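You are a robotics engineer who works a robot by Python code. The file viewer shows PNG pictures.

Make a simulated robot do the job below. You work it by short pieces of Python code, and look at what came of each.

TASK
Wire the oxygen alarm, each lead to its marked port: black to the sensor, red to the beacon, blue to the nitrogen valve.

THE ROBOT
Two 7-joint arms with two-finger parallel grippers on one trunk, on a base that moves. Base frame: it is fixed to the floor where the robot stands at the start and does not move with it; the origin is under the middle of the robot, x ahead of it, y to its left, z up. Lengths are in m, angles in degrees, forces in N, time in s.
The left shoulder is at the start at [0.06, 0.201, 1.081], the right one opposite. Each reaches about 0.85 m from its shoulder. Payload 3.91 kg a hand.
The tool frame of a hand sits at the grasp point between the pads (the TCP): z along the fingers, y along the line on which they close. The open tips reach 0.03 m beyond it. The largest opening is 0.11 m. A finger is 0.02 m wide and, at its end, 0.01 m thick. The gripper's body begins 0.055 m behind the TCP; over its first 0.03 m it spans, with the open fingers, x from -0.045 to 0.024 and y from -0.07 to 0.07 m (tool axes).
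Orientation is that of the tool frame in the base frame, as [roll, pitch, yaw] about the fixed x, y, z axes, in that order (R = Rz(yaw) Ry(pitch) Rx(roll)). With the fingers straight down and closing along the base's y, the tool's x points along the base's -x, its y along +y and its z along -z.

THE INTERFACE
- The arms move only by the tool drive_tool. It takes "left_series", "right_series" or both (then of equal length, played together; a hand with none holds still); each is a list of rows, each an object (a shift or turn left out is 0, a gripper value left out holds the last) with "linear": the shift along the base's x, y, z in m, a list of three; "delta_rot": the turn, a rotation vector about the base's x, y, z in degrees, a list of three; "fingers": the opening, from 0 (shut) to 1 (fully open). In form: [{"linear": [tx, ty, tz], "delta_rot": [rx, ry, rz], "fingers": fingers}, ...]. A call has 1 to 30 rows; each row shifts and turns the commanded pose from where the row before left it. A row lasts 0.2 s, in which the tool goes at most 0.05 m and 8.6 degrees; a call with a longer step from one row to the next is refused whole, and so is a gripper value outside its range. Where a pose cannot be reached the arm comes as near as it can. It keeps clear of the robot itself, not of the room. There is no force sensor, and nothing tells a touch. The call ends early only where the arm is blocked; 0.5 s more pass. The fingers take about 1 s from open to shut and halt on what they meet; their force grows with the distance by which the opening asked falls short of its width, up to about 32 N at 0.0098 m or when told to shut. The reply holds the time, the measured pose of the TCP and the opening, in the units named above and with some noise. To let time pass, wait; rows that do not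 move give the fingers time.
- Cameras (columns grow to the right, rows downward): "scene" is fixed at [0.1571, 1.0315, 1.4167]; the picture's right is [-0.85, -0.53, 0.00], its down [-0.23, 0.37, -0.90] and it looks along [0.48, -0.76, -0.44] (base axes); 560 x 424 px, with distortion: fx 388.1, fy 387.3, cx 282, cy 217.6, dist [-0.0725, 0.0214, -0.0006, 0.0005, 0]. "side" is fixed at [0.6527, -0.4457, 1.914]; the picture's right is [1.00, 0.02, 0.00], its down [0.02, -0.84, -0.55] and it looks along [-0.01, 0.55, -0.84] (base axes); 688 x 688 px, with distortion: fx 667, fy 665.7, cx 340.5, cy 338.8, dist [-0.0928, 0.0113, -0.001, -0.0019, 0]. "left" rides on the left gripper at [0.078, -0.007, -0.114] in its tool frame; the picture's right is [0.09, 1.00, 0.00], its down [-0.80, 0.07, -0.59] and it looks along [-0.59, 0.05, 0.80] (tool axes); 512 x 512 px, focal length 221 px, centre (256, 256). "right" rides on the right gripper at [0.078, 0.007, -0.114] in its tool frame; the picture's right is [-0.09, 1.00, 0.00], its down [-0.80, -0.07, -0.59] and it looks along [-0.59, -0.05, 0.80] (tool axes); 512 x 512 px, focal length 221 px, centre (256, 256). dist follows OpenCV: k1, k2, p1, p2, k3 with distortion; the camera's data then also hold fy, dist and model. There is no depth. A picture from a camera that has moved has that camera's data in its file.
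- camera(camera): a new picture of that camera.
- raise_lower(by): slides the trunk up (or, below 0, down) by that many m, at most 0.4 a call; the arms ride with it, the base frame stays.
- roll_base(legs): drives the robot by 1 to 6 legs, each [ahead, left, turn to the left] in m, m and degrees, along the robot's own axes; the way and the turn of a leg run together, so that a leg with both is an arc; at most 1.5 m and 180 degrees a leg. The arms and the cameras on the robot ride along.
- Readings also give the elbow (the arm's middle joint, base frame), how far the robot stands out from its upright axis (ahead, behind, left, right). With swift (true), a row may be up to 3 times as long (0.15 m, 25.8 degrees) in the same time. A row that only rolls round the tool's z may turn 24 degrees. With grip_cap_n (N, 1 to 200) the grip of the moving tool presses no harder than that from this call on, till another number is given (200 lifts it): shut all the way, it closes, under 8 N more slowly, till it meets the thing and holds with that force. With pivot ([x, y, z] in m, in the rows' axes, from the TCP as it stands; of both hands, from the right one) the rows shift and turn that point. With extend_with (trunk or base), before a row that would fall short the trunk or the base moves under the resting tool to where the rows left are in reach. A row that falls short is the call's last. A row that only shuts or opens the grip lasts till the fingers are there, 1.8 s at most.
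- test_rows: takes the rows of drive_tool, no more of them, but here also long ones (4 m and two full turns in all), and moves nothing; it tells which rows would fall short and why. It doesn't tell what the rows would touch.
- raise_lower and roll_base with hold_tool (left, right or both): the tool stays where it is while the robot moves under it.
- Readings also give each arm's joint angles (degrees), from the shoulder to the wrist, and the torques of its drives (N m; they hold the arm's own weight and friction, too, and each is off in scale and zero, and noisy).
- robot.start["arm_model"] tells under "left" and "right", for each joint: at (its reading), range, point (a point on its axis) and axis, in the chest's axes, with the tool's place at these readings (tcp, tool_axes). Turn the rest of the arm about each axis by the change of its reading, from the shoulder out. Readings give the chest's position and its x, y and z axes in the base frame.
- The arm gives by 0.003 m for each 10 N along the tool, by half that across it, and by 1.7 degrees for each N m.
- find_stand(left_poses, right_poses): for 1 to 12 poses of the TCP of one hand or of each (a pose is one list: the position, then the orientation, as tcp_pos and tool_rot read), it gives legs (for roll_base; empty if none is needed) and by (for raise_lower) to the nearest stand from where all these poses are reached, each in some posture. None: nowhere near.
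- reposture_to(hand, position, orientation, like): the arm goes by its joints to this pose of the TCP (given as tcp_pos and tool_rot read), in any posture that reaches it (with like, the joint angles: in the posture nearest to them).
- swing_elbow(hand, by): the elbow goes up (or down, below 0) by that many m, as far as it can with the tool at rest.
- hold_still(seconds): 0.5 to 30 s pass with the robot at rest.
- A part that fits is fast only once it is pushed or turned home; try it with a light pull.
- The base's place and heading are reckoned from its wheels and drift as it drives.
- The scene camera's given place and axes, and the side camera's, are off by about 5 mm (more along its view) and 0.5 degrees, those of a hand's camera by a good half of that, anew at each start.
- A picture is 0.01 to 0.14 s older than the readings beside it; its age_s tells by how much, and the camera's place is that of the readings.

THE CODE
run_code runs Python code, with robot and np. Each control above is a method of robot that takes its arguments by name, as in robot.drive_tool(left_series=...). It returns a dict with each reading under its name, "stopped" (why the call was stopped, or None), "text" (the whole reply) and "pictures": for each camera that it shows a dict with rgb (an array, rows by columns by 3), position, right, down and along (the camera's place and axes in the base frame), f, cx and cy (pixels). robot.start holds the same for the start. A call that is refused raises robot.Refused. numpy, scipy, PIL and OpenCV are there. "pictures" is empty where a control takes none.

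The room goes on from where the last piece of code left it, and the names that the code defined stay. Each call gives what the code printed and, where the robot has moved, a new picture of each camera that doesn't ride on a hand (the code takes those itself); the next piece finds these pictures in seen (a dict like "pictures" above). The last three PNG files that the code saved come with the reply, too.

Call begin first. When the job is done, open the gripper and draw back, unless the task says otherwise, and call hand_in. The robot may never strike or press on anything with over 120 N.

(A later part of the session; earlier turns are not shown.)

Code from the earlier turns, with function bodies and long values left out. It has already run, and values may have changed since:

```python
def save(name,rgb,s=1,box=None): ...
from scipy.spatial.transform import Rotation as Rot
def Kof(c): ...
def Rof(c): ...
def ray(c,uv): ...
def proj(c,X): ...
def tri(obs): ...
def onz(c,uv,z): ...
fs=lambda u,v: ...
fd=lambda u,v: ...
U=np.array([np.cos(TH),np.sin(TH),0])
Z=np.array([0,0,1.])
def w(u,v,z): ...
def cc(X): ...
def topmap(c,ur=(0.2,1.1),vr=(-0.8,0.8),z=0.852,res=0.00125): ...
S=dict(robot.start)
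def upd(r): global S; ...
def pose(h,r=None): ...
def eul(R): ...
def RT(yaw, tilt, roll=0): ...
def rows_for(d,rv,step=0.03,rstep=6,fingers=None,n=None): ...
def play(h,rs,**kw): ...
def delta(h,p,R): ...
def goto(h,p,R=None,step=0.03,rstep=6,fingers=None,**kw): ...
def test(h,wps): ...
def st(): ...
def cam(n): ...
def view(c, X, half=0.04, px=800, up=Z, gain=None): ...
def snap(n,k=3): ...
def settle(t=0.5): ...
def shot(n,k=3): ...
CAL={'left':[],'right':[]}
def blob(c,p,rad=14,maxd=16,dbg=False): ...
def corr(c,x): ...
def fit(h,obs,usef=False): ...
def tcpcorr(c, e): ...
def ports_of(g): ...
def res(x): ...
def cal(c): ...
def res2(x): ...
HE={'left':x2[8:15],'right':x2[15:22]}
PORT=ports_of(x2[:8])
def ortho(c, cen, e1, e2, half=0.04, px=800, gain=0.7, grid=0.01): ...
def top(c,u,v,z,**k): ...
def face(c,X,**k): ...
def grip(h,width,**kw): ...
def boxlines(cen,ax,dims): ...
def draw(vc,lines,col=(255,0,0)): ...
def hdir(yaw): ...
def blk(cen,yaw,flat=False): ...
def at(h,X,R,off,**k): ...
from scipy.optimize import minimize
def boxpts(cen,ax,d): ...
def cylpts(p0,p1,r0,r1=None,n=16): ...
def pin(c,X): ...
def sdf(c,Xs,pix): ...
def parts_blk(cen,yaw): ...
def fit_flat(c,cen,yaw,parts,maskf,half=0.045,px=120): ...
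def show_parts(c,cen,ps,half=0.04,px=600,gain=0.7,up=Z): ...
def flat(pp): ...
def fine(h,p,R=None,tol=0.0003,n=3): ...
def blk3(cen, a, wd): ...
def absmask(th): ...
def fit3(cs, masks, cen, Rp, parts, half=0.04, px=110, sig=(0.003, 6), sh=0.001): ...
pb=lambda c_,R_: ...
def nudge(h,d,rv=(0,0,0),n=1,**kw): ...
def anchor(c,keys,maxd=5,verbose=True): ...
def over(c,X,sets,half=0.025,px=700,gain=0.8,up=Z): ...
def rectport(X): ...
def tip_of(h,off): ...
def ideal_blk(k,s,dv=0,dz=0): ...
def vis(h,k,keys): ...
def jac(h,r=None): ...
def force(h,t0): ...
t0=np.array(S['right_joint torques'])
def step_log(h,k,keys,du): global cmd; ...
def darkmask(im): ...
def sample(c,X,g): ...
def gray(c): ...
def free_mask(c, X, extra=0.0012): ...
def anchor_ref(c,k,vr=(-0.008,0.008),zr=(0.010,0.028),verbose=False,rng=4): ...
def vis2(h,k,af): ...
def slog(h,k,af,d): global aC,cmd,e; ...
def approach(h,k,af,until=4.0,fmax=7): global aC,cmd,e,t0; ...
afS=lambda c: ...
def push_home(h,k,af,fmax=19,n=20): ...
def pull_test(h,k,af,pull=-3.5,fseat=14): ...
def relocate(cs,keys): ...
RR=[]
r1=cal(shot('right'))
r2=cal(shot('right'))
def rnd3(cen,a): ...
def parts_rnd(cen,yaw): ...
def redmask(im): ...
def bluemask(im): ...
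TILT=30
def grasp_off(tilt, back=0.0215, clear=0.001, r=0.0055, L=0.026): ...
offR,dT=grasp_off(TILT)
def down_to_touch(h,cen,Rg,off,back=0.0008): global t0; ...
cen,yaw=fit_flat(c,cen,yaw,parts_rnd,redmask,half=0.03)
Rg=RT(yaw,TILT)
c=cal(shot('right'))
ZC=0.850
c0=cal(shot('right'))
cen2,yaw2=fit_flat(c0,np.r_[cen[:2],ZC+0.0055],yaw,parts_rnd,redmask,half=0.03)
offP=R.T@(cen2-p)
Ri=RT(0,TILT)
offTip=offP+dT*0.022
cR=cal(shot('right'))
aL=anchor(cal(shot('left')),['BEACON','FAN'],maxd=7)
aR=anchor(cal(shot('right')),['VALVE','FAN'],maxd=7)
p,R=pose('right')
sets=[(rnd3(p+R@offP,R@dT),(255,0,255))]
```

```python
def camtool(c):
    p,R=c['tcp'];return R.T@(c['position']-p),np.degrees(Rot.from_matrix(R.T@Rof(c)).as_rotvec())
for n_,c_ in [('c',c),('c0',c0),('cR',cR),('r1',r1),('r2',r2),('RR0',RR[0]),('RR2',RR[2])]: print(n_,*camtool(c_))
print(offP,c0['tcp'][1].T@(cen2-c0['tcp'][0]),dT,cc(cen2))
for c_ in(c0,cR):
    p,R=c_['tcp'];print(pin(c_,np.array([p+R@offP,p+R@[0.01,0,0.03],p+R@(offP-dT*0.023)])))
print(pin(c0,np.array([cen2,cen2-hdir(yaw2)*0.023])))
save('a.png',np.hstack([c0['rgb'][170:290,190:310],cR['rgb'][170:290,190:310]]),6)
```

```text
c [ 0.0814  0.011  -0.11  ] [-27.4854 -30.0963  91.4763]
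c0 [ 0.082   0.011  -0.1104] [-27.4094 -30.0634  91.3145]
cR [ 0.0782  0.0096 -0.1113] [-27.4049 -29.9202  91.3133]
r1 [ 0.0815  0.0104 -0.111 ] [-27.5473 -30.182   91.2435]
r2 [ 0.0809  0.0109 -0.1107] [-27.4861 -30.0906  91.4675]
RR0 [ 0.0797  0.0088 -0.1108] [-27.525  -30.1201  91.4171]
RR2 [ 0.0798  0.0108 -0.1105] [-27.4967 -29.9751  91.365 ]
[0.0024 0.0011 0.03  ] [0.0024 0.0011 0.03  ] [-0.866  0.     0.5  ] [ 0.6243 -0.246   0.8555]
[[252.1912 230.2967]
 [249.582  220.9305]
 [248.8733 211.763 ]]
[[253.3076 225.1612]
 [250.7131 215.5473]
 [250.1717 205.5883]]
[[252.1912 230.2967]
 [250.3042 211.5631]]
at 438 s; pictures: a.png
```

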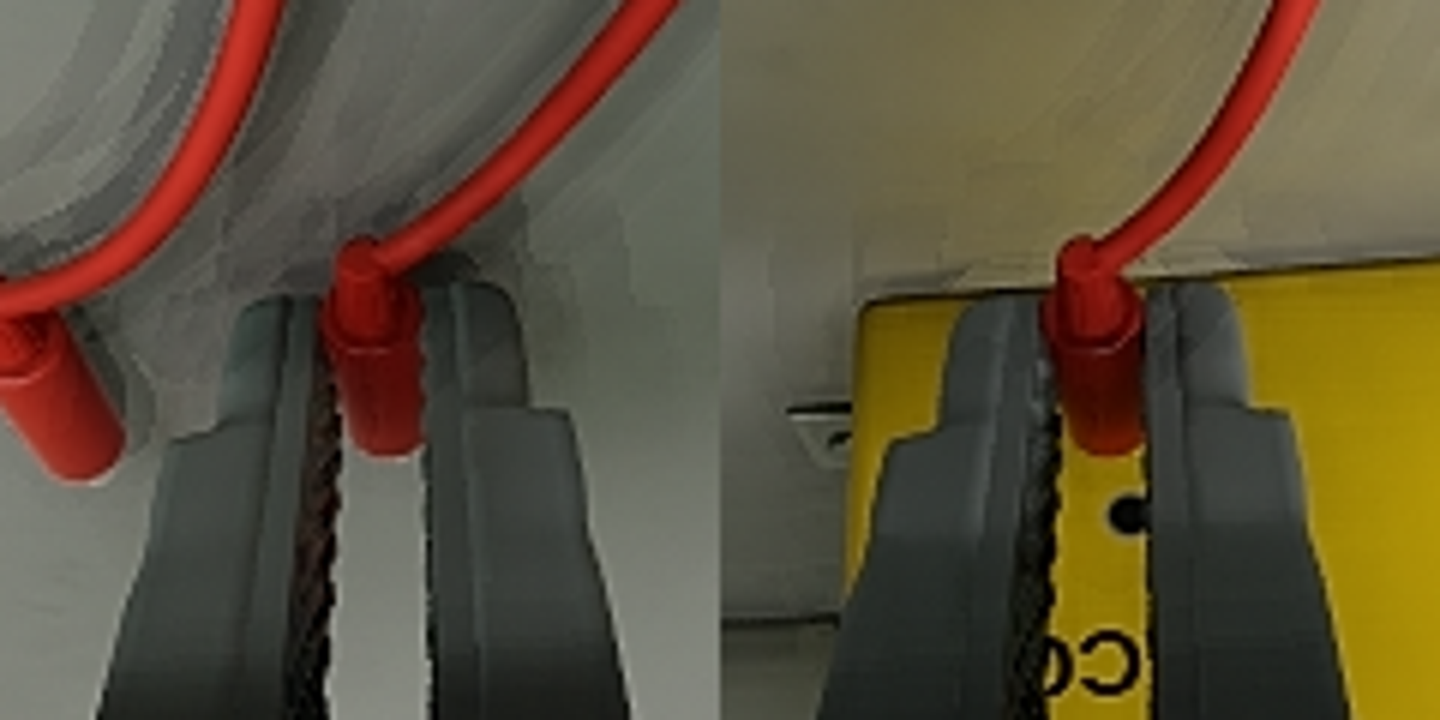

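```python
MT={}
for h in CAL:
    ts=[];Rs=[]
    for c_ in CAL[h]:
        p,R=c_['tcp'];ts.append(R.T@(c_['position']-p));Rs.append(R.T@Rof(c_))
    print(h,np.mean(ts,0),np.std(ts,0)*1000)
    MT[h]=(np.array([0.078,0.007 if h=='right' else -0.007,-0.114])*0.5+np.mean(ts,0)*0.5,Rot.from_matrix(Rs).mean().as_matrix())
def setpose(c,o,Rc):
    d=dict(c);d['position']=o;d['right'],d['down'],d['along']=Rc.T;return d
def cal(c):
    h=c['name'];p,R=c['tcp'];t,Rm=MT[h]
    o=(c['position']+p+R@t)/2;Rc=Rot.from_matrix([Rof(c),R@Rm]).mean().as_matrix()
    d=corr(setpose(c,o,Rc),HE[h]);Rt=Rc@Rm.T;d['tcp']=(o-Rt@t,Rt)
    d['c2t']=(Rof(d).T@(d['tcp'][0]-d['position']),Rof(d).T@Rt);return d
def toolof(c):
    Rc=Rof(c);return c['position']+Rc@c['c2t'][0],Rc@c['c2t'][1]
def anchor2(c,keys,**k):
    d=anchor(c,keys,**k);d['tcp']=toolof(d);return d
aL=anchor2(cal(shot('left')),['BEACON','FAN'],maxd=7);aR=anchor2(cal(shot('right')),['VALVE','FAN'],maxd=7)
def inhand(c,maskf,tilt=TILT,clear=0.001,fitpitch=False):
    # the plug lies in the mid plane, at the height it was picked at; fit how far forward it sits
    p,R=toolof(c);o0,d=grasp_off(tilt,clear=clear);n=np.array([-np.sin(np.radians(tilt)),0,-np.cos(np.radians(tilt))])
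    vc=view(c,p+R@o0,0.025,200);m=maskf(vc['rgb'].astype(float)).ravel()
    pix=np.stack(np.meshgrid(np.arange(200),np.arange(200)),-1).reshape(-1,2).astype(float)
    def f(x):
        o=o0+d*x[0]*0.001+np.array([0,x[1]*0.001,0]);ce_=p+R@o;a=R@d
        ps=[cylpts(ce_-a*0.013,ce_+a*0.0127,0.0053),cylpts(ce_-a*0.013,ce_-a*0.023,0.0039,0.0025)]
        dd=np.min([sdf(vc,P_,pix) for P_ in ps],0);return -((1/(1+np.exp(np.clip(dd/1.5,-30,30))))*(m-0.5)).sum()
    x=minimize(f,[0,0],method='Nelder-Mead',options={'initial_simplex':[[0,0],[2,0],[0,1]],'xatol':0.03}).x
    print('forward,side',np.round(x,2));return o0+d*x[0]*0.001+np.array([0,x[1]*0.001,0])
offP=inhand(aR,redmask);print(offP)
p,R=toolof(aR);sets=[(rnd3(p+R@offP,R@dT),(255,0,255))]
save('a.png',np.hstack([over(c_,p+R@offP+U*0.012,sets,half=0.035) for c_ in(aR,aL)]));print(cc(p+R@(offP+dT*0.022)-PORT['BEACON'])*1000)
```

```text
left [ 0.0781 -0.0069 -0.1144] [1.0009 1.0097 1.379 ]
right [ 0.0776  0.0062 -0.1134] [0.955  0.6365 0.8861]
anchor left ['BEACON'] shift [ 0.3216  0.3367 -0.2436] res [ 0.01 -0.01]
anchor right ['FAN'] shift [-0.0528 -0.4032 -0.4295] res [-0.01 -0.01]
forward,side [0.29 0.44]
[0.0001 0.0004 0.0305]
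[-23.7151  -1.3461   0.2442]
at 438 s; pictures: a.png
```

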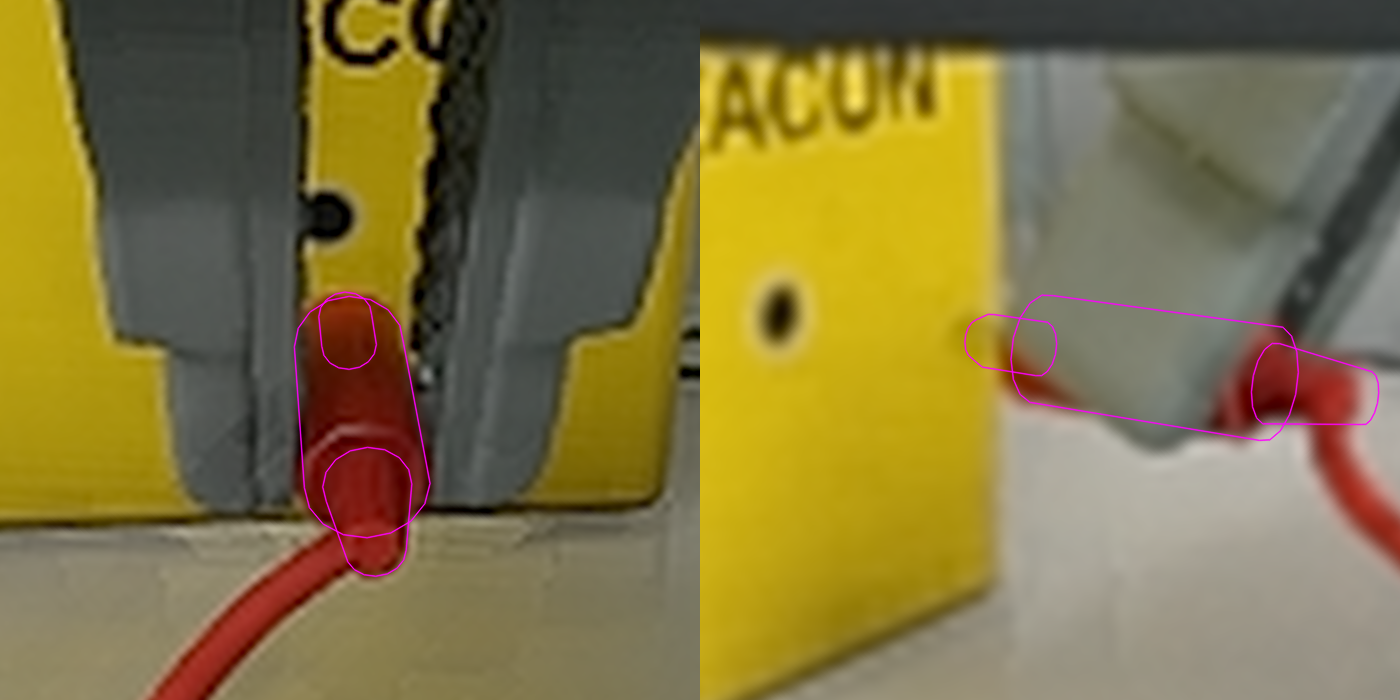

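```python
offTip=offP+dT*0.022
p,R=toolof(aR);tipC=(p+R@offTip+U*0.0012-Z*0.0002-aR['position'])@Rof(aR)
afB=lambda c:anchor(c,['VALVE','FAN'],maxd=7,verbose=False)
e,aC=vis2('right','BEACON',afB);print(e)
nudge('right',w(-e[0]-8,-e[1],-e[2])*0.001,n=5);settle()
approach('right','BEACON',afB,until=3.0,fmax=7)
aL=cal(shot('left'))
def ideal_rnd(k,s): return rnd3(PORT[k]-U*(s+0.022),U)
def rndport(X): return [cylpts(X,X+U*1e-5,0.0035)]
sets=[(rndport(PORT['BEACON']),(0,255,255)),(ideal_rnd('BEACON',-e[0]/1000),(255,0,255))]
save('a.png',np.hstack([over(c_,PORT['BEACON']-U*0.01,sets) for c_ in(aC,aL)]))
```

```text
[-22.5151  -1.3453   0.0447]
cmd -6.6 vis [-6.25 -0.36 -0.38] F [ 0.   0.3 -0.1] ncc 0
cmd -5.4 vis [-4.3  -0.13 -0.83] F [-0.2  0.1  0.2] ncc 0
cmd -4.2 vis [-3.61  0.61  0.4 ] F [-0.2  0.1  0.2] ncc 0
cmd -3.0 vis [-2.2  -0.31  0.53] F [-0.2  0.2 -0. ] ncc 0
cmd -1.8 vis [-1.66  0.18  0.55] F [ 0.2  0.4 -0.1] ncc 0
cmd -0.6 vis [-0.29 -0.05  0.06] F [-0.2  0.2  0.2] ncc 0
cmd 0.6 vis [ 0.97 -0.36 -0.38] F [ 0.3 -0.   0.7] ncc 0
cmd 1.8 vis [ 2.02 -0.32 -0.31] F [1.6 0.2 0.4] ncc 0
cmd 3.0 vis [ 1.63 -0.69  0.14] F [ 2.7  0.6 -0.2] ncc 0
cmd 4.2 vis [ 3.28 -0.43 -0.27] F [ 4.5  1.1 -0.9] ncc 0
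at 450 s; pictures: scene, side, a.png
```

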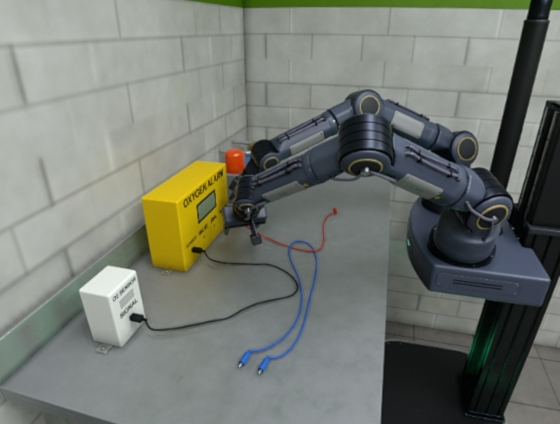

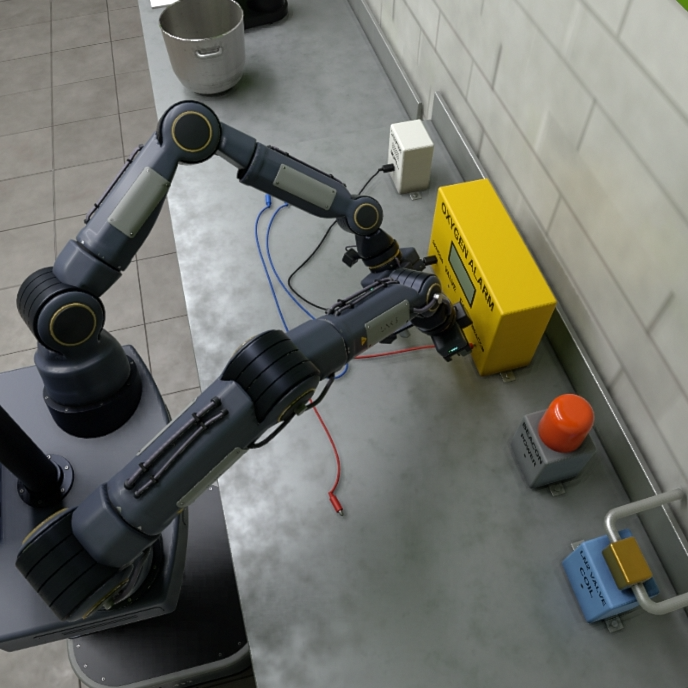

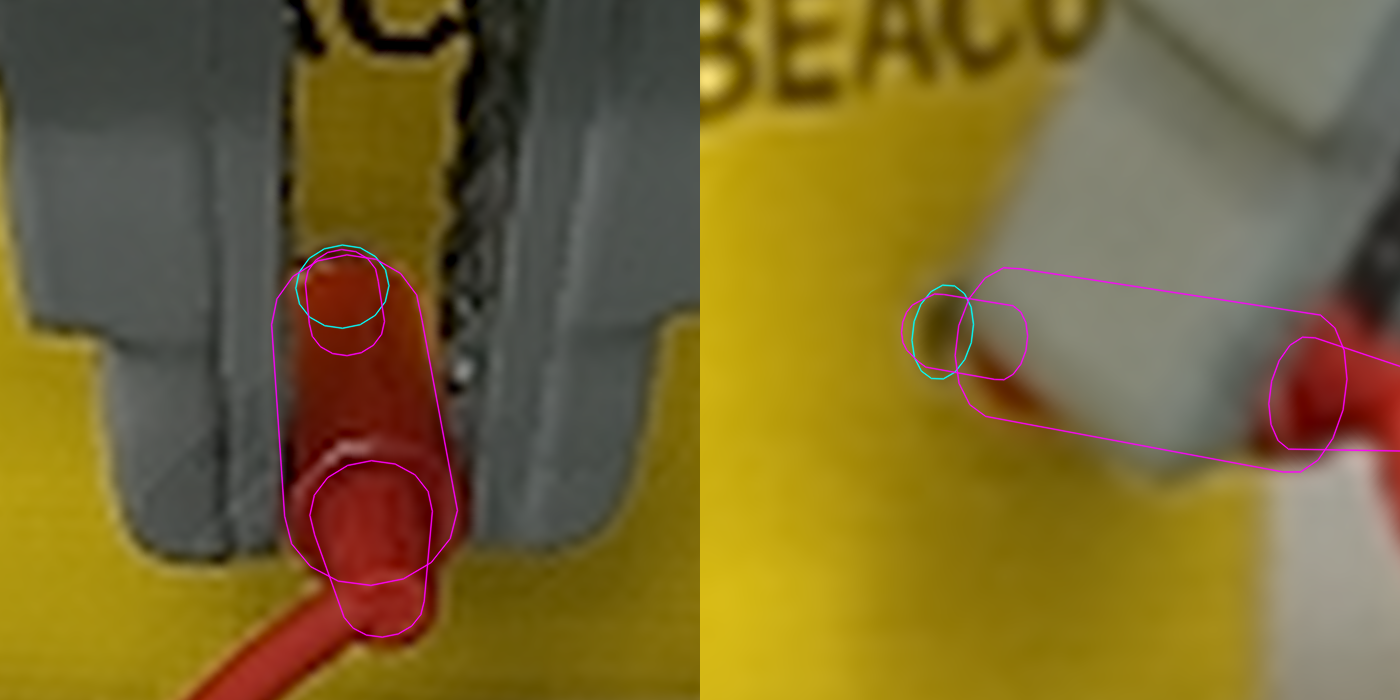

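```python
d=push_home('right','BEACON',afB,fmax=18,n=14)
inhand(aC,redmask)
aL=cal(shot('left'))
sets=[(rndport(PORT['BEACON']),(0,255,255)),(ideal_rnd('BEACON',-0.009),(255,0,255))]
save('a.png',np.hstack([over(c_,PORT['BEACON']-U*0.014,sets) for c_ in(aC,aL)]))
```

```text
cmd 5.4 vis [ 4.14 -0.39 -0.35] F [ 5.1  1.2 -0.8] ncc 0
cmd 6.6 vis [ 4.54 -0.4  -0.37] F [ 6.8  1.4 -0.7] ncc 0
cmd 7.8 vis [ 4.99 -0.43 -0.39] F [ 8.3  0.6 -0.8] ncc 0
cmd 9.0 vis [ 5.62 -0.45 -0.35] F [10.6  1.1 -1.4] ncc 0
cmd 10.2 vis [ 5.97 -0.45 -0.36] F [11.7  1.3 -1.1] ncc 0
cmd 11.4 vis [ 8.31 -0.49 -0.28] F [8.7 1.3 0.1] ncc 0
cmd 12.6 vis [ 9.54 -0.5  -0.27] F [ 9.1  1.2 -0.6] ncc 0
cmd 13.8 vis [10.43 -0.34 -0.61] F [11.   1.6 -1.1] ncc 0
cmd 15.0 vis [10.48 -0.33 -0.65] F [12.2  1.8 -1.5] ncc 0
cmd 16.2 vis [ 9.85 -0.53 -0.31] F [14.7  2.5 -1.8] ncc 0
cmd 17.4 vis [ 9.98 -0.5  -0.4 ] F [17.2  2.4 -2.2] ncc 0
cmd 18.6 vis [10.3  -0.5  -0.52] F [19.6  3.  -2.4] ncc 0
forward,side [-0.27  0.47]
at 461 s; pictures: scene, side, a.png
```

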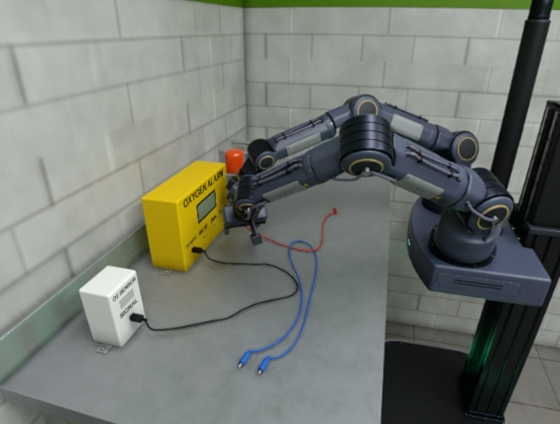

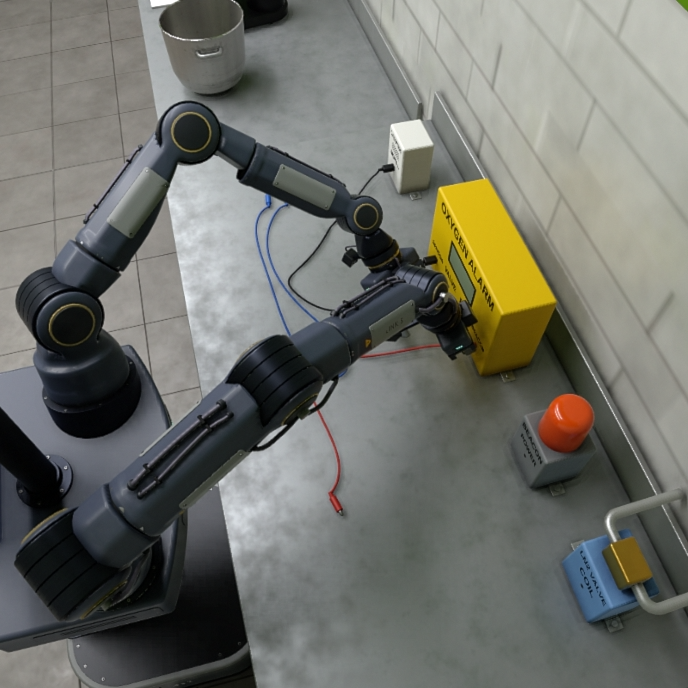

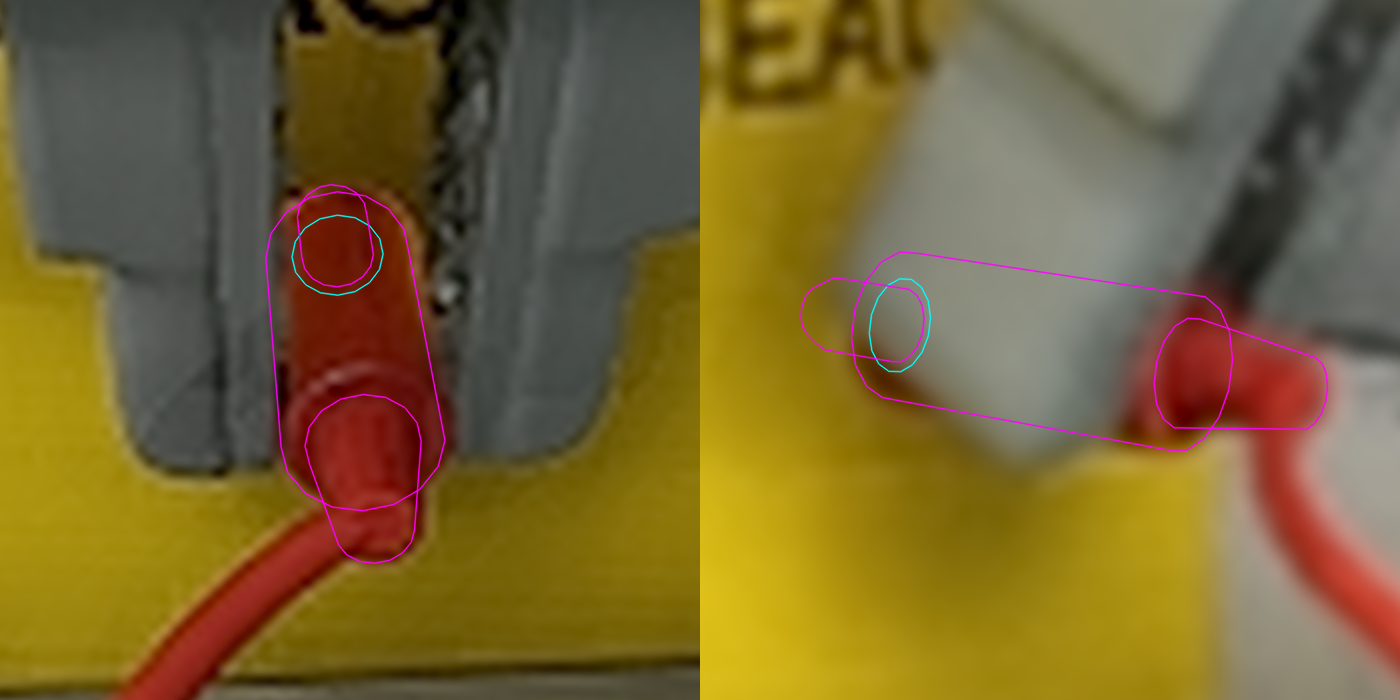

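```python
pull_test('right','BEACON',afB)
grip('right',0.026);p,R=pose('right');goto('right',p+w(-0.012,0,0.03),None,step=0.008);settle()
aR2=afB(cal(shot('right')));aL=cal(shot('left'))
sets=[(ideal_rnd('BEACON',-0.009)[:2],(255,0,255))]
save('a.png',np.hstack([over(c_,PORT['BEACON']-U*0.012,sets,px=600) for c_ in(aR2,aL)]))
goto('left',w(0.77,0.10,0.98),RT(-45,35));goto('left',w(0.70,0.10,1.05),RT(-10,25))
goto('right',w(0.76,-0.12,1.0),RT(0,25));goto('right',w(0.66,-0.33,1.0),RT(-20,20))
```

```text
cmd 15.1 vis [10.56 -0.46 -0.5 ] F [12.6  2.  -1.4] ncc 0
cmd 14.1 vis [10.65 -0.41 -0.55] F [ 9.5  1.  -0.8] ncc 0
cmd 13.1 vis [10.26 -0.57 -0.25] F [ 7.2  0.2 -0.1] ncc 0
cmd 12.1 vis [10.48 -0.49 -0.35] F [4.6 0.4 0.2] ncc 0
cmd 11.1 vis [10.55 -0.46 -0.27] F [ 1.7 -0.3  1.1] ncc 0
cmd 10.1 vis [10.42 -0.46 -0.21] F [-2.  -1.5  0.8] ncc 0
cmd 9.1 vis [10.26 -0.55 -0.03] F [-4.8 -1.1  0.7] ncc 0
pulled: moved 0.05 at -4.817188581082053
cmd 11.1 vis [10.32 -0.54 -0.13] F [ 0.6 -0.7  0.4] ncc 0
cmd 13.1 vis [10.39 -0.52 -0.24] F [ 6.4  1.2 -1.2] ncc 0
cmd 15.1 vis [10.43 -0.48 -0.24] F [ 9.2  1.1 -1.6] ncc 0
cmd 17.1 vis [10.55 -0.5  -0.43] F [14.1  2.3 -2.7] ncc 0
reseated 0.25
cmd 15.6 vis [10.54 -0.51 -0.41] F [12.   1.9 -2. ] ncc 0
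cmd 14.1 vis [10.36 -0.56 -0.27] F [ 9.2  1.  -1.3] ncc 0
cmd 12.6 vis [10.47 -0.48 -0.28] F [ 4.1  0.5 -0.4] ncc 0
cmd 11.1 vis [10.63 -0.43 -0.32] F [ 1.6 -0.5  0.8] ncc 0
at 484 s; pictures: scene, side, a.png
```

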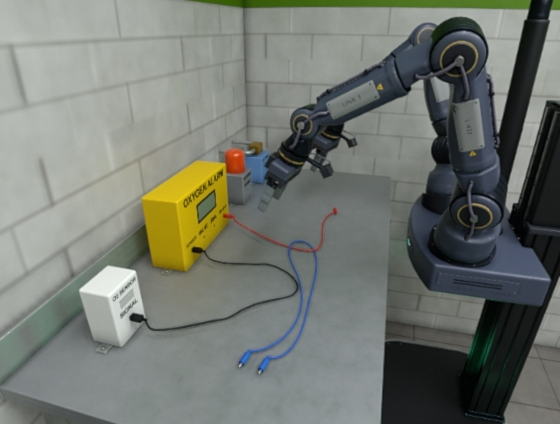

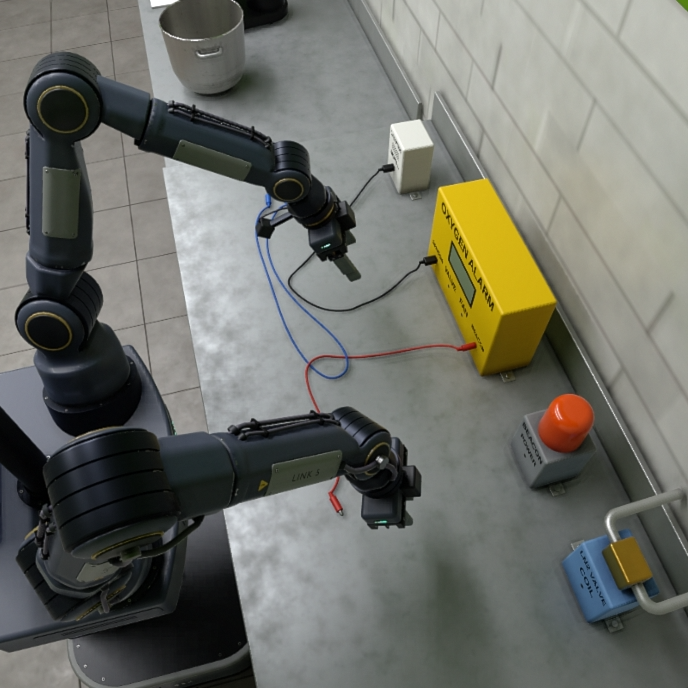

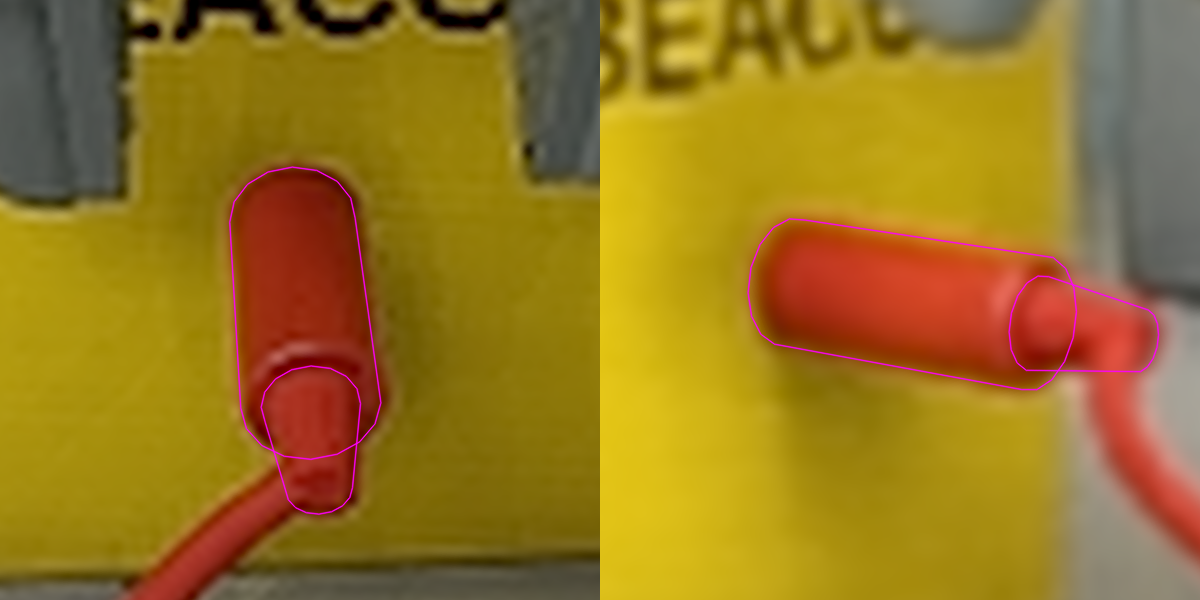

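```python
goto('right',w(0.53,-0.45,1.10),RT(-10,20))
cen=w(0.662,0.437,ZC+0.0055);yaw=88
test('left',[(w(0.66,0.30,1.0),RT(50,25)),(cen-RT(88,30)@offR,RT(88,30)),(w(0.66,0.25,1.02),RT(50,30)),(w(0.66,-0.05,1.04),RT(0,30)),(w(0.70,-0.30,0.98),RT(-30,30)),(w(0.74,-0.40,0.88),RT(-30,30))])
goto('left',w(0.66,0.30,1.0),RT(50,25),fingers=0.026/0.11)
at('left',cen+Z*0.04,RT(88,25),offR);settle()
c=cal(shot('left'));cen,yaw=fit_flat(c,cen,yaw,parts_rnd,bluemask,half=0.035);print(cc(cen),yaw)
save('a.png',np.hstack([show_parts(c,cen,flat(parts_rnd(cen,yaw)),half=0.05,px=600),top(c,*cc(cen),half=0.06,px=600)]));st()
```

```text
every row is in reach
[0.6607 0.4424 0.8555] 82.36259137349403
left uvz [0.6613 0.4247 0.9234] z [ 0.0235  0.4236 -0.9055] y [-0.9992  0.0386 -0.0079] grip 0.0265 q [3.7, 45.3, -42.8, 79.7, -13.5, 38.0, 66.8] elbow [0.4732 0.1712 1.2989]
right uvz [ 0.5287 -0.4483  1.1007] z [ 0.3354 -0.058  -0.9403] y [0.1793 0.9838 0.0033] grip 0.0263 q [-14.6, -12.3, -18.8, 118.9, -30.7, 53.7, 16.5] elbow [ 0.1595 -0.4532  1.3814]
t 491.7 base [0.1961, -0.0699, 16.9] trunk [-0.525, 0.065] out [0.546, 0.287, 0.573, 0.397]
at 492 s; pictures: scene, side, a.png
```

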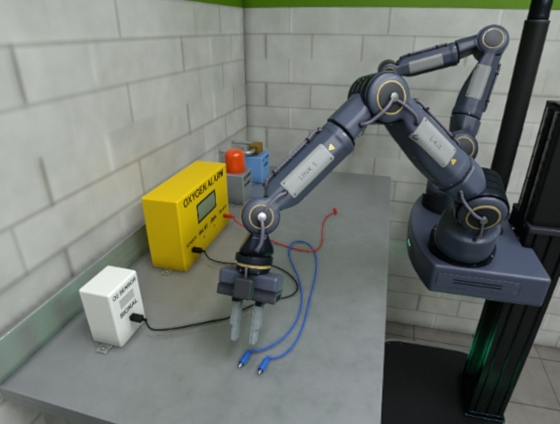

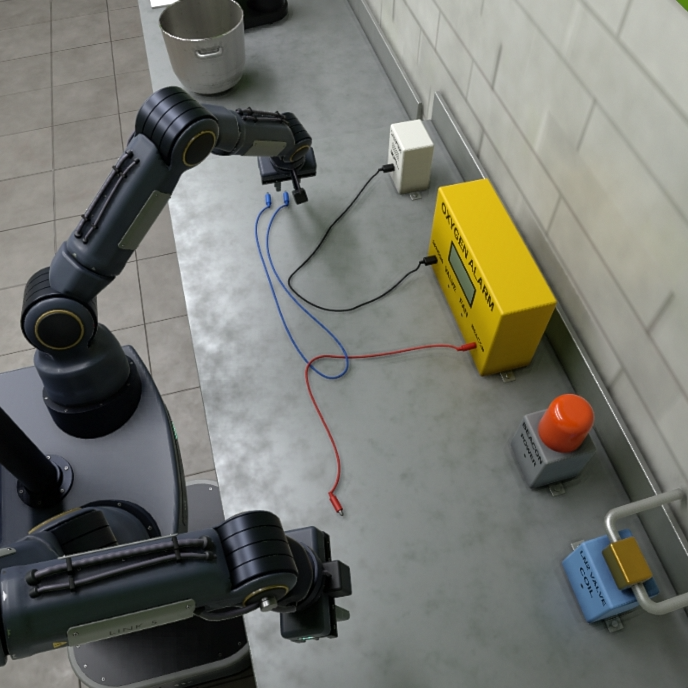

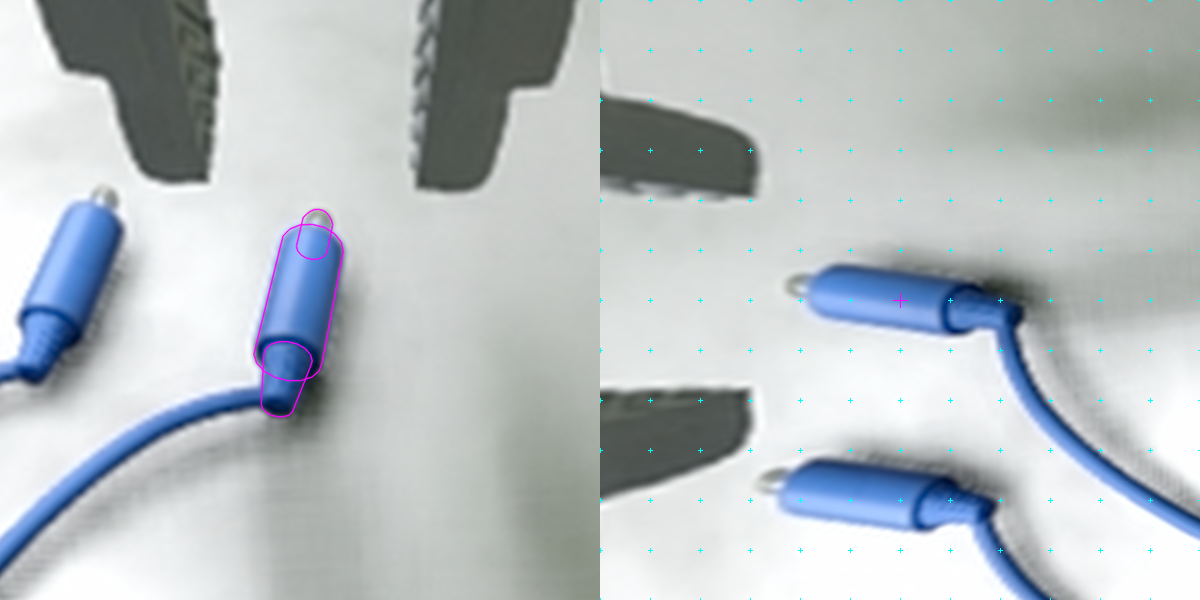

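```python
Rg=RT(yaw,25);o25,_=grasp_off(25,back=0.019,clear=0.0015)
at('left',cen+Z*0.015,Rg,o25);at('left',cen,Rg,o25,step=0.004);print(fine('left',cen-Rg@o25,Rg,tol=0.001,n=1))
grip('left',0,grip_cap_n=25);settle();print(S['left_grip_width'])
at('left',cen+Z*0.05,Rg,o25,step=0.012)
at('left',w(0.66,0.28,0.98),RT(55,25),o25,step=0.015,rstep=4)
at('left',w(0.68,0.10,1.04),RT(20,25),o25,step=0.015,rstep=4);settle()
save('a.png',cam('scene')['rgb'],3,(130,130,400,400))
```

```text
(array([ 1.45,  0.15, -1.08]), array([-0.11,  0.07, -0.2 ]))
0.0104
at 504 s; pictures: scene, side, a.png
```

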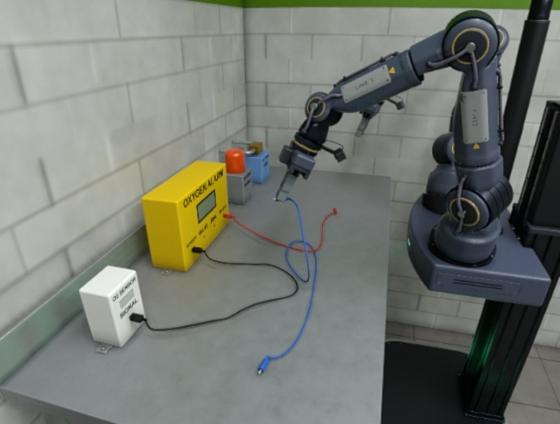

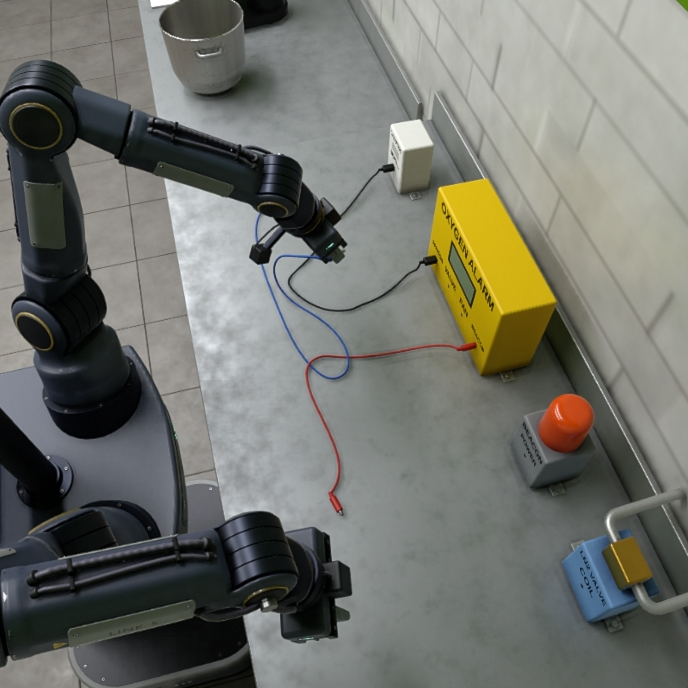

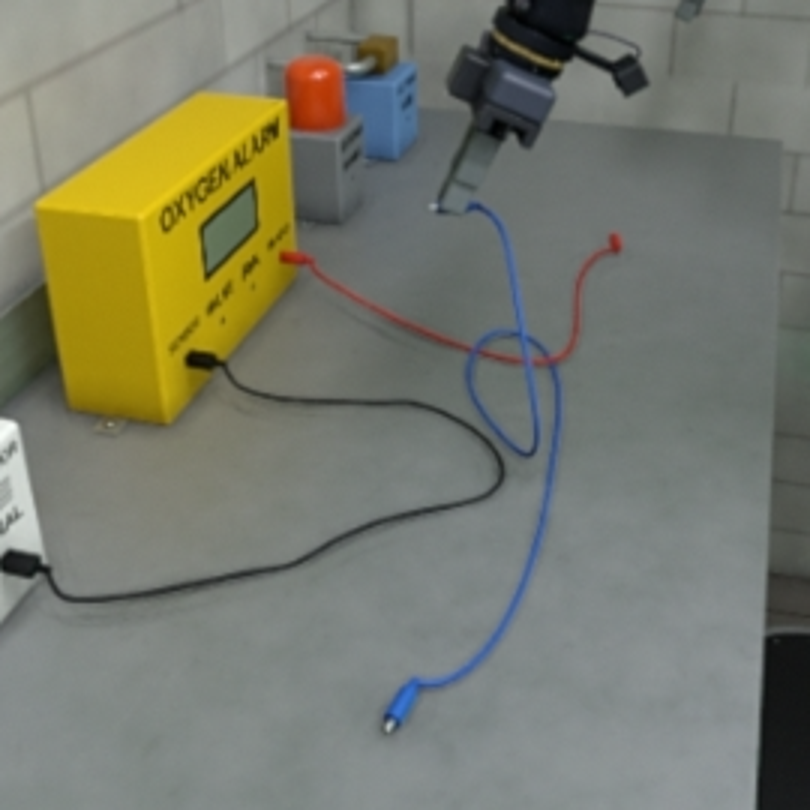

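```python
at('left',w(0.73,-0.10,1.06),RT(-10,25),o25,step=0.015,rstep=4)
at('left',w(0.75,-0.26,1.02),RT(-30,28),o25,step=0.015,rstep=4);settle()
s1=cam('scene')['rgb']
at('left',w(0.75,-0.42,0.92),RT(-35,28),o25,step=0.015,rstep=4);settle()
s2=cam('scene')['rgb']
save('a.png',np.hstack([s1[130:400,170:400],s2[130:400,170:400]]),3);st()
```

```text
left uvz [ 0.7424 -0.4142  0.9483] z [ 0.3888 -0.2659 -0.8821] y [0.5715 0.8206 0.0046] grip 0.0104 q [-45.5, 81.2, -2.9, 38.6, -21.0, 47.8, 19.0] elbow [ 0.4642 -0.1279  1.2131]
right uvz [ 0.529  -0.4501  1.1014] z [ 0.3341 -0.056  -0.9409] y [0.1788 0.9839 0.0049] grip 0.0263 q [-14.7, -12.3, -18.7, 118.9, -30.8, 53.8, 16.7] elbow [ 0.162  -0.4579  1.3847]
t 514.6 base [0.1961, -0.0699, 16.9] trunk [-0.525, 0.065] out [0.6, 0.287, 0.297, 0.399]
at 515 s; pictures: scene, side, a.png
```

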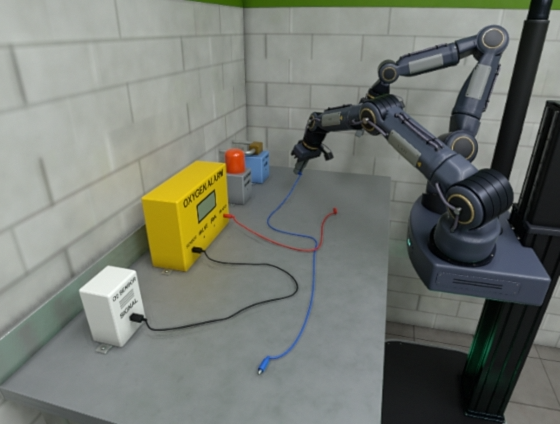

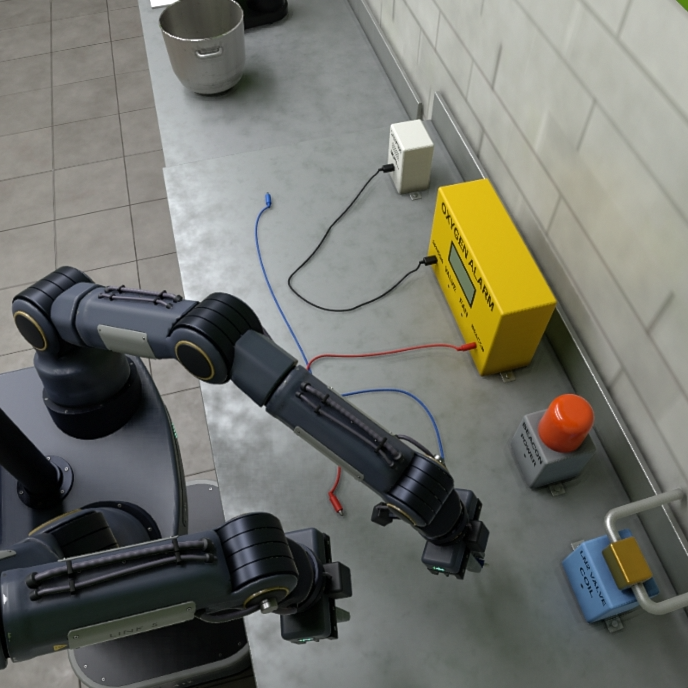

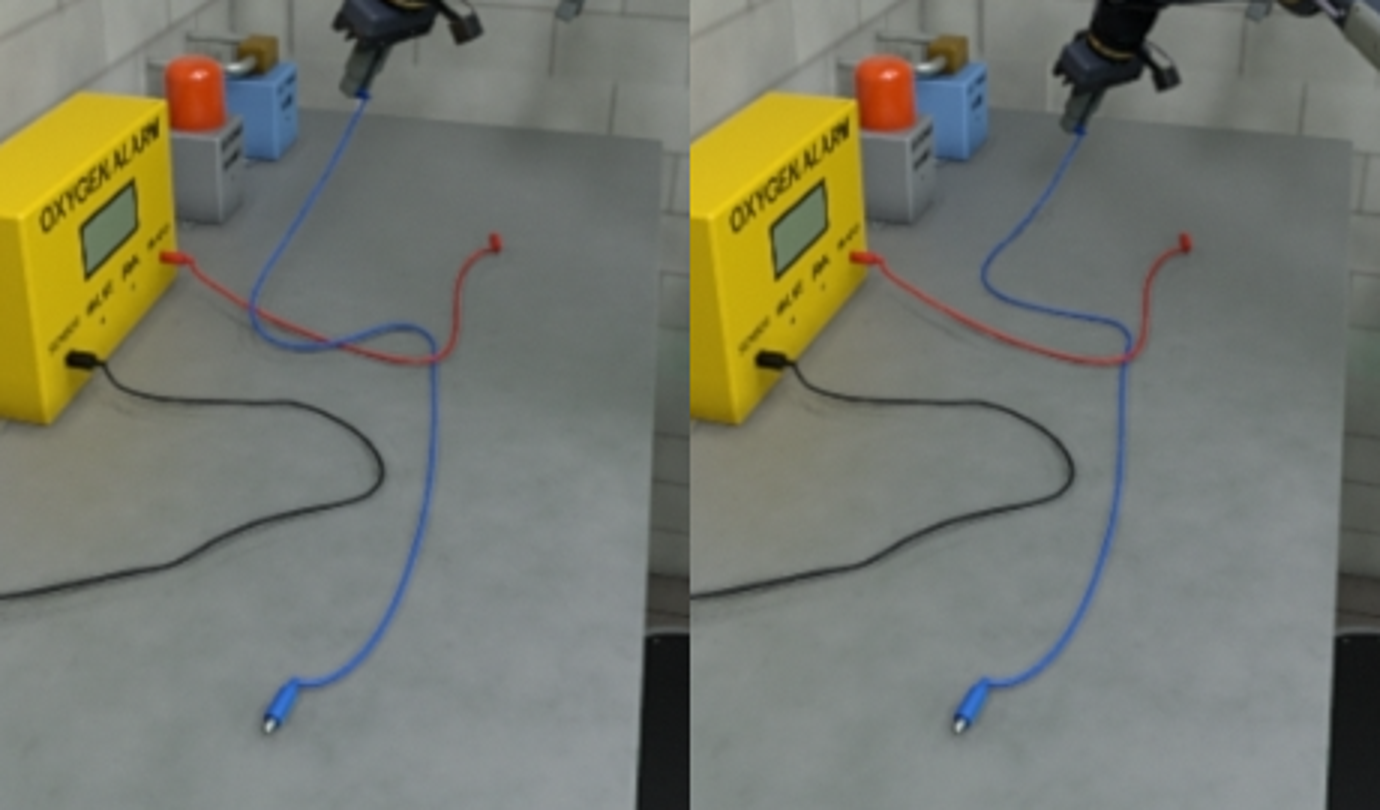

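```python
Rg=RT(-25,25);T=w(0.755,-0.43,ZC+0.0055)
at('left',T+Z*0.02,Rg,o25,step=0.012);at('left',T+Z*0.001,Rg,o25,step=0.004)
grip('left',0.026);at('left',T+Z*0.06,Rg,o25,step=0.015)
goto('left',w(0.72,-0.20,1.04),RT(-20,28));goto('left',w(0.68,0.10,1.05),RT(-10,25))
cen=w(0.584,-0.257,ZC+0.0055);yaw=-77
goto('right',w(0.57,-0.30,0.99),RT(-45,25),fingers=0.026/0.11)
at('right',cen+Z*0.03,RT(yaw,TILT),offR)
upd(robot.swing_elbow(hand='right',by=0.15));settle()
c=cal(shot('right'));cen,yaw=fit_flat(c,cen,yaw,parts_rnd,redmask,half=0.03);print(cc(cen),yaw)
save('a.png',show_parts(c,cen,flat(parts_rnd(cen,yaw)),half=0.04,px=600));st()
```

```text
goto residual right [ 0.0017  0.0022 -0.0015] [ 0.3031 -0.1245 -0.1495]
[ 0.5846 -0.2577  0.8555] -77.83513687129285
left uvz [0.6797 0.0986 1.0493] z [ 0.4131 -0.0726 -0.9078] y [0.1764 0.9843 0.0016] grip 0.0262 q [-15.4, 17.0, -14.9, 105.3, -19.0, 35.0, 1.1] elbow [0.3276 0.1633 1.3939]
right uvz [ 0.5789 -0.2448  0.9136] z [ 0.1106 -0.4907 -0.8643] y [ 0.9738  0.2275 -0.0045] grip 0.0263 q [-40.0, 47.5, -15.1, 110.1, -45.7, 53.4, 141.2] elbow [ 0.4209 -0.255   1.3492]
t 530.4 base [0.1961, -0.0699, 16.9] trunk [-0.525, 0.065] out [0.533, 0.287, 0.35, 0.298]
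at 530 s; pictures: scene, side, a.png
```

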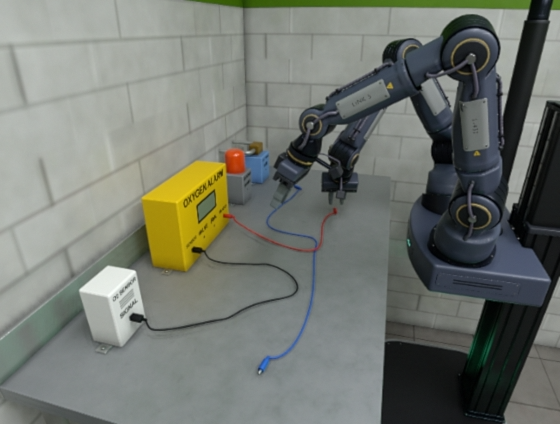

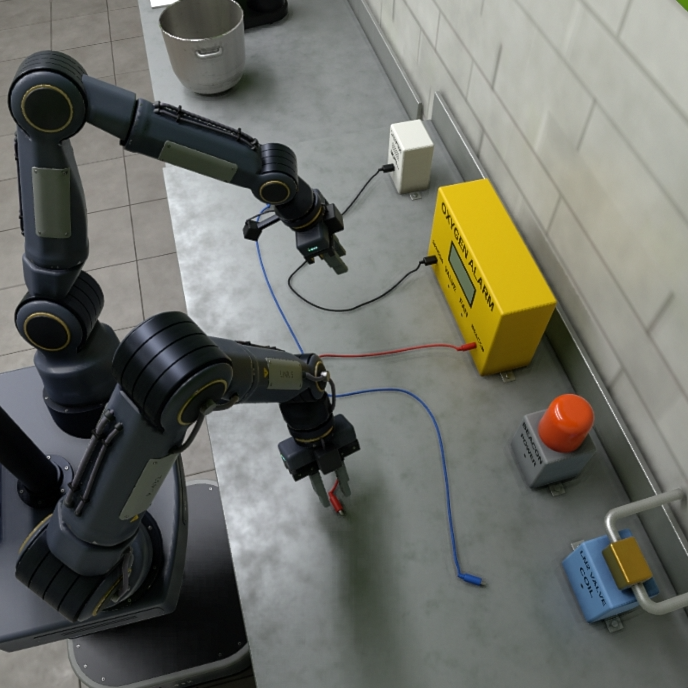

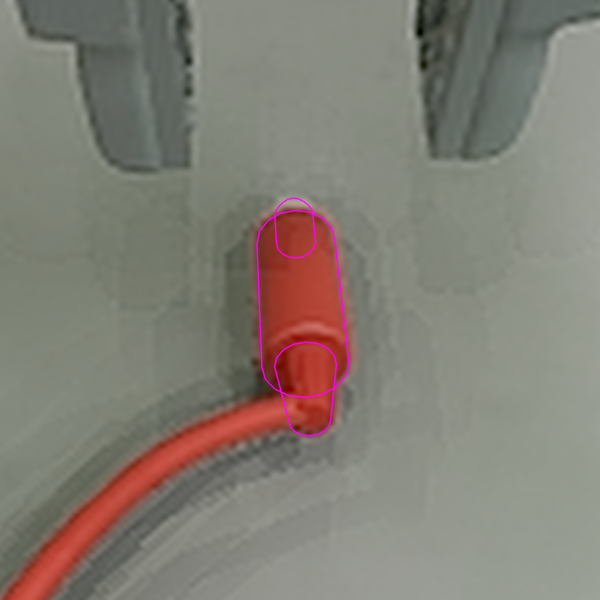

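```python
def pick_rnd(h,cen,yaw,maskf):
    global t0
    Rg=RT(yaw,TILT)
    at(h,cen+Z*0.004,Rg,offR,step=0.005);fine(h,cen+Z*0.004-Rg@offR,Rg,tol=0.001,n=1);settle()
    t0=np.array(S[h+'_joint torques'])
    for i in range(9):
        nudge(h,-Z*0.001);F=force(h,t0);p,R=pose(h);print('corner z',round((p+R@[0.01,0,0.03])[2],4),'F',np.round(F,1))
        if F[2]<-2.5: break
    settle();c=cal(shot(h));o=inhand(c,maskf,clear=0.0);o0,d=grasp_off(TILT,clear=0.0)
    corr_=hdir(yaw)*((o-o0)@d-0.0003)+Rg[:,1]*(o[1]-0.0004)
    for i in range(4):
        nudge(h,Z*0.0009);F=force(h,t0);print('up F',np.round(F,1))
        if F[2]>-0.8: break
    print('correction',cc(corr_)*1000)
    if np.linalg.norm(corr_)>0.0008: nudge(h,corr_,n=2)
    settle();c=cal(shot(h));inhand(c,maskf)
    im=view(c,cen,0.035,500,gain=0.7)['rgb']
    grip(h,0,grip_cap_n=200);settle();print('width',S[h+'_grip_width'])
    p,R=pose(h);goto(h,p+Z*0.04,None,step=0.01);settle()
    c=cal(shot(h));o=inhand(c,maskf);p,R=toolof(c)
    save('a.png',np.hstack([im,over(c,p+R@o,[(rnd3(p+R@o,R@dT),(255,0,255))],half=0.035,px=500)]))
    return o
offP=pick_rnd('right',cen,yaw,redmask);print(offP)
```

```text
corner z 0.8533 F [ 0.4 -0.1 -0.9]
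corner z 0.8524 F [ 0.6 -0.  -0.2]
corner z 0.8515 F [ 0.1  0.2 -0.5]
corner z 0.851 F [ 0.3 -0.1 -0.5]
corner z 0.8485 F [-0.6 -0.1 -1.6]
corner z 0.8484 F [-0.8  1.2 -4.9]
forward,side [-1.53  0.21]
up F [-0.7  1.1 -1.8]
up F [-0.2  0.1  0. ]
correction [-0.5748  1.7516  0.    ]
forward,side [ 1.97 -0.55]
width 0.0103
forward,side [1.15 0.41]
[-0.0006  0.0004  0.0309]
at 541 s; pictures: scene, side, a.png
```

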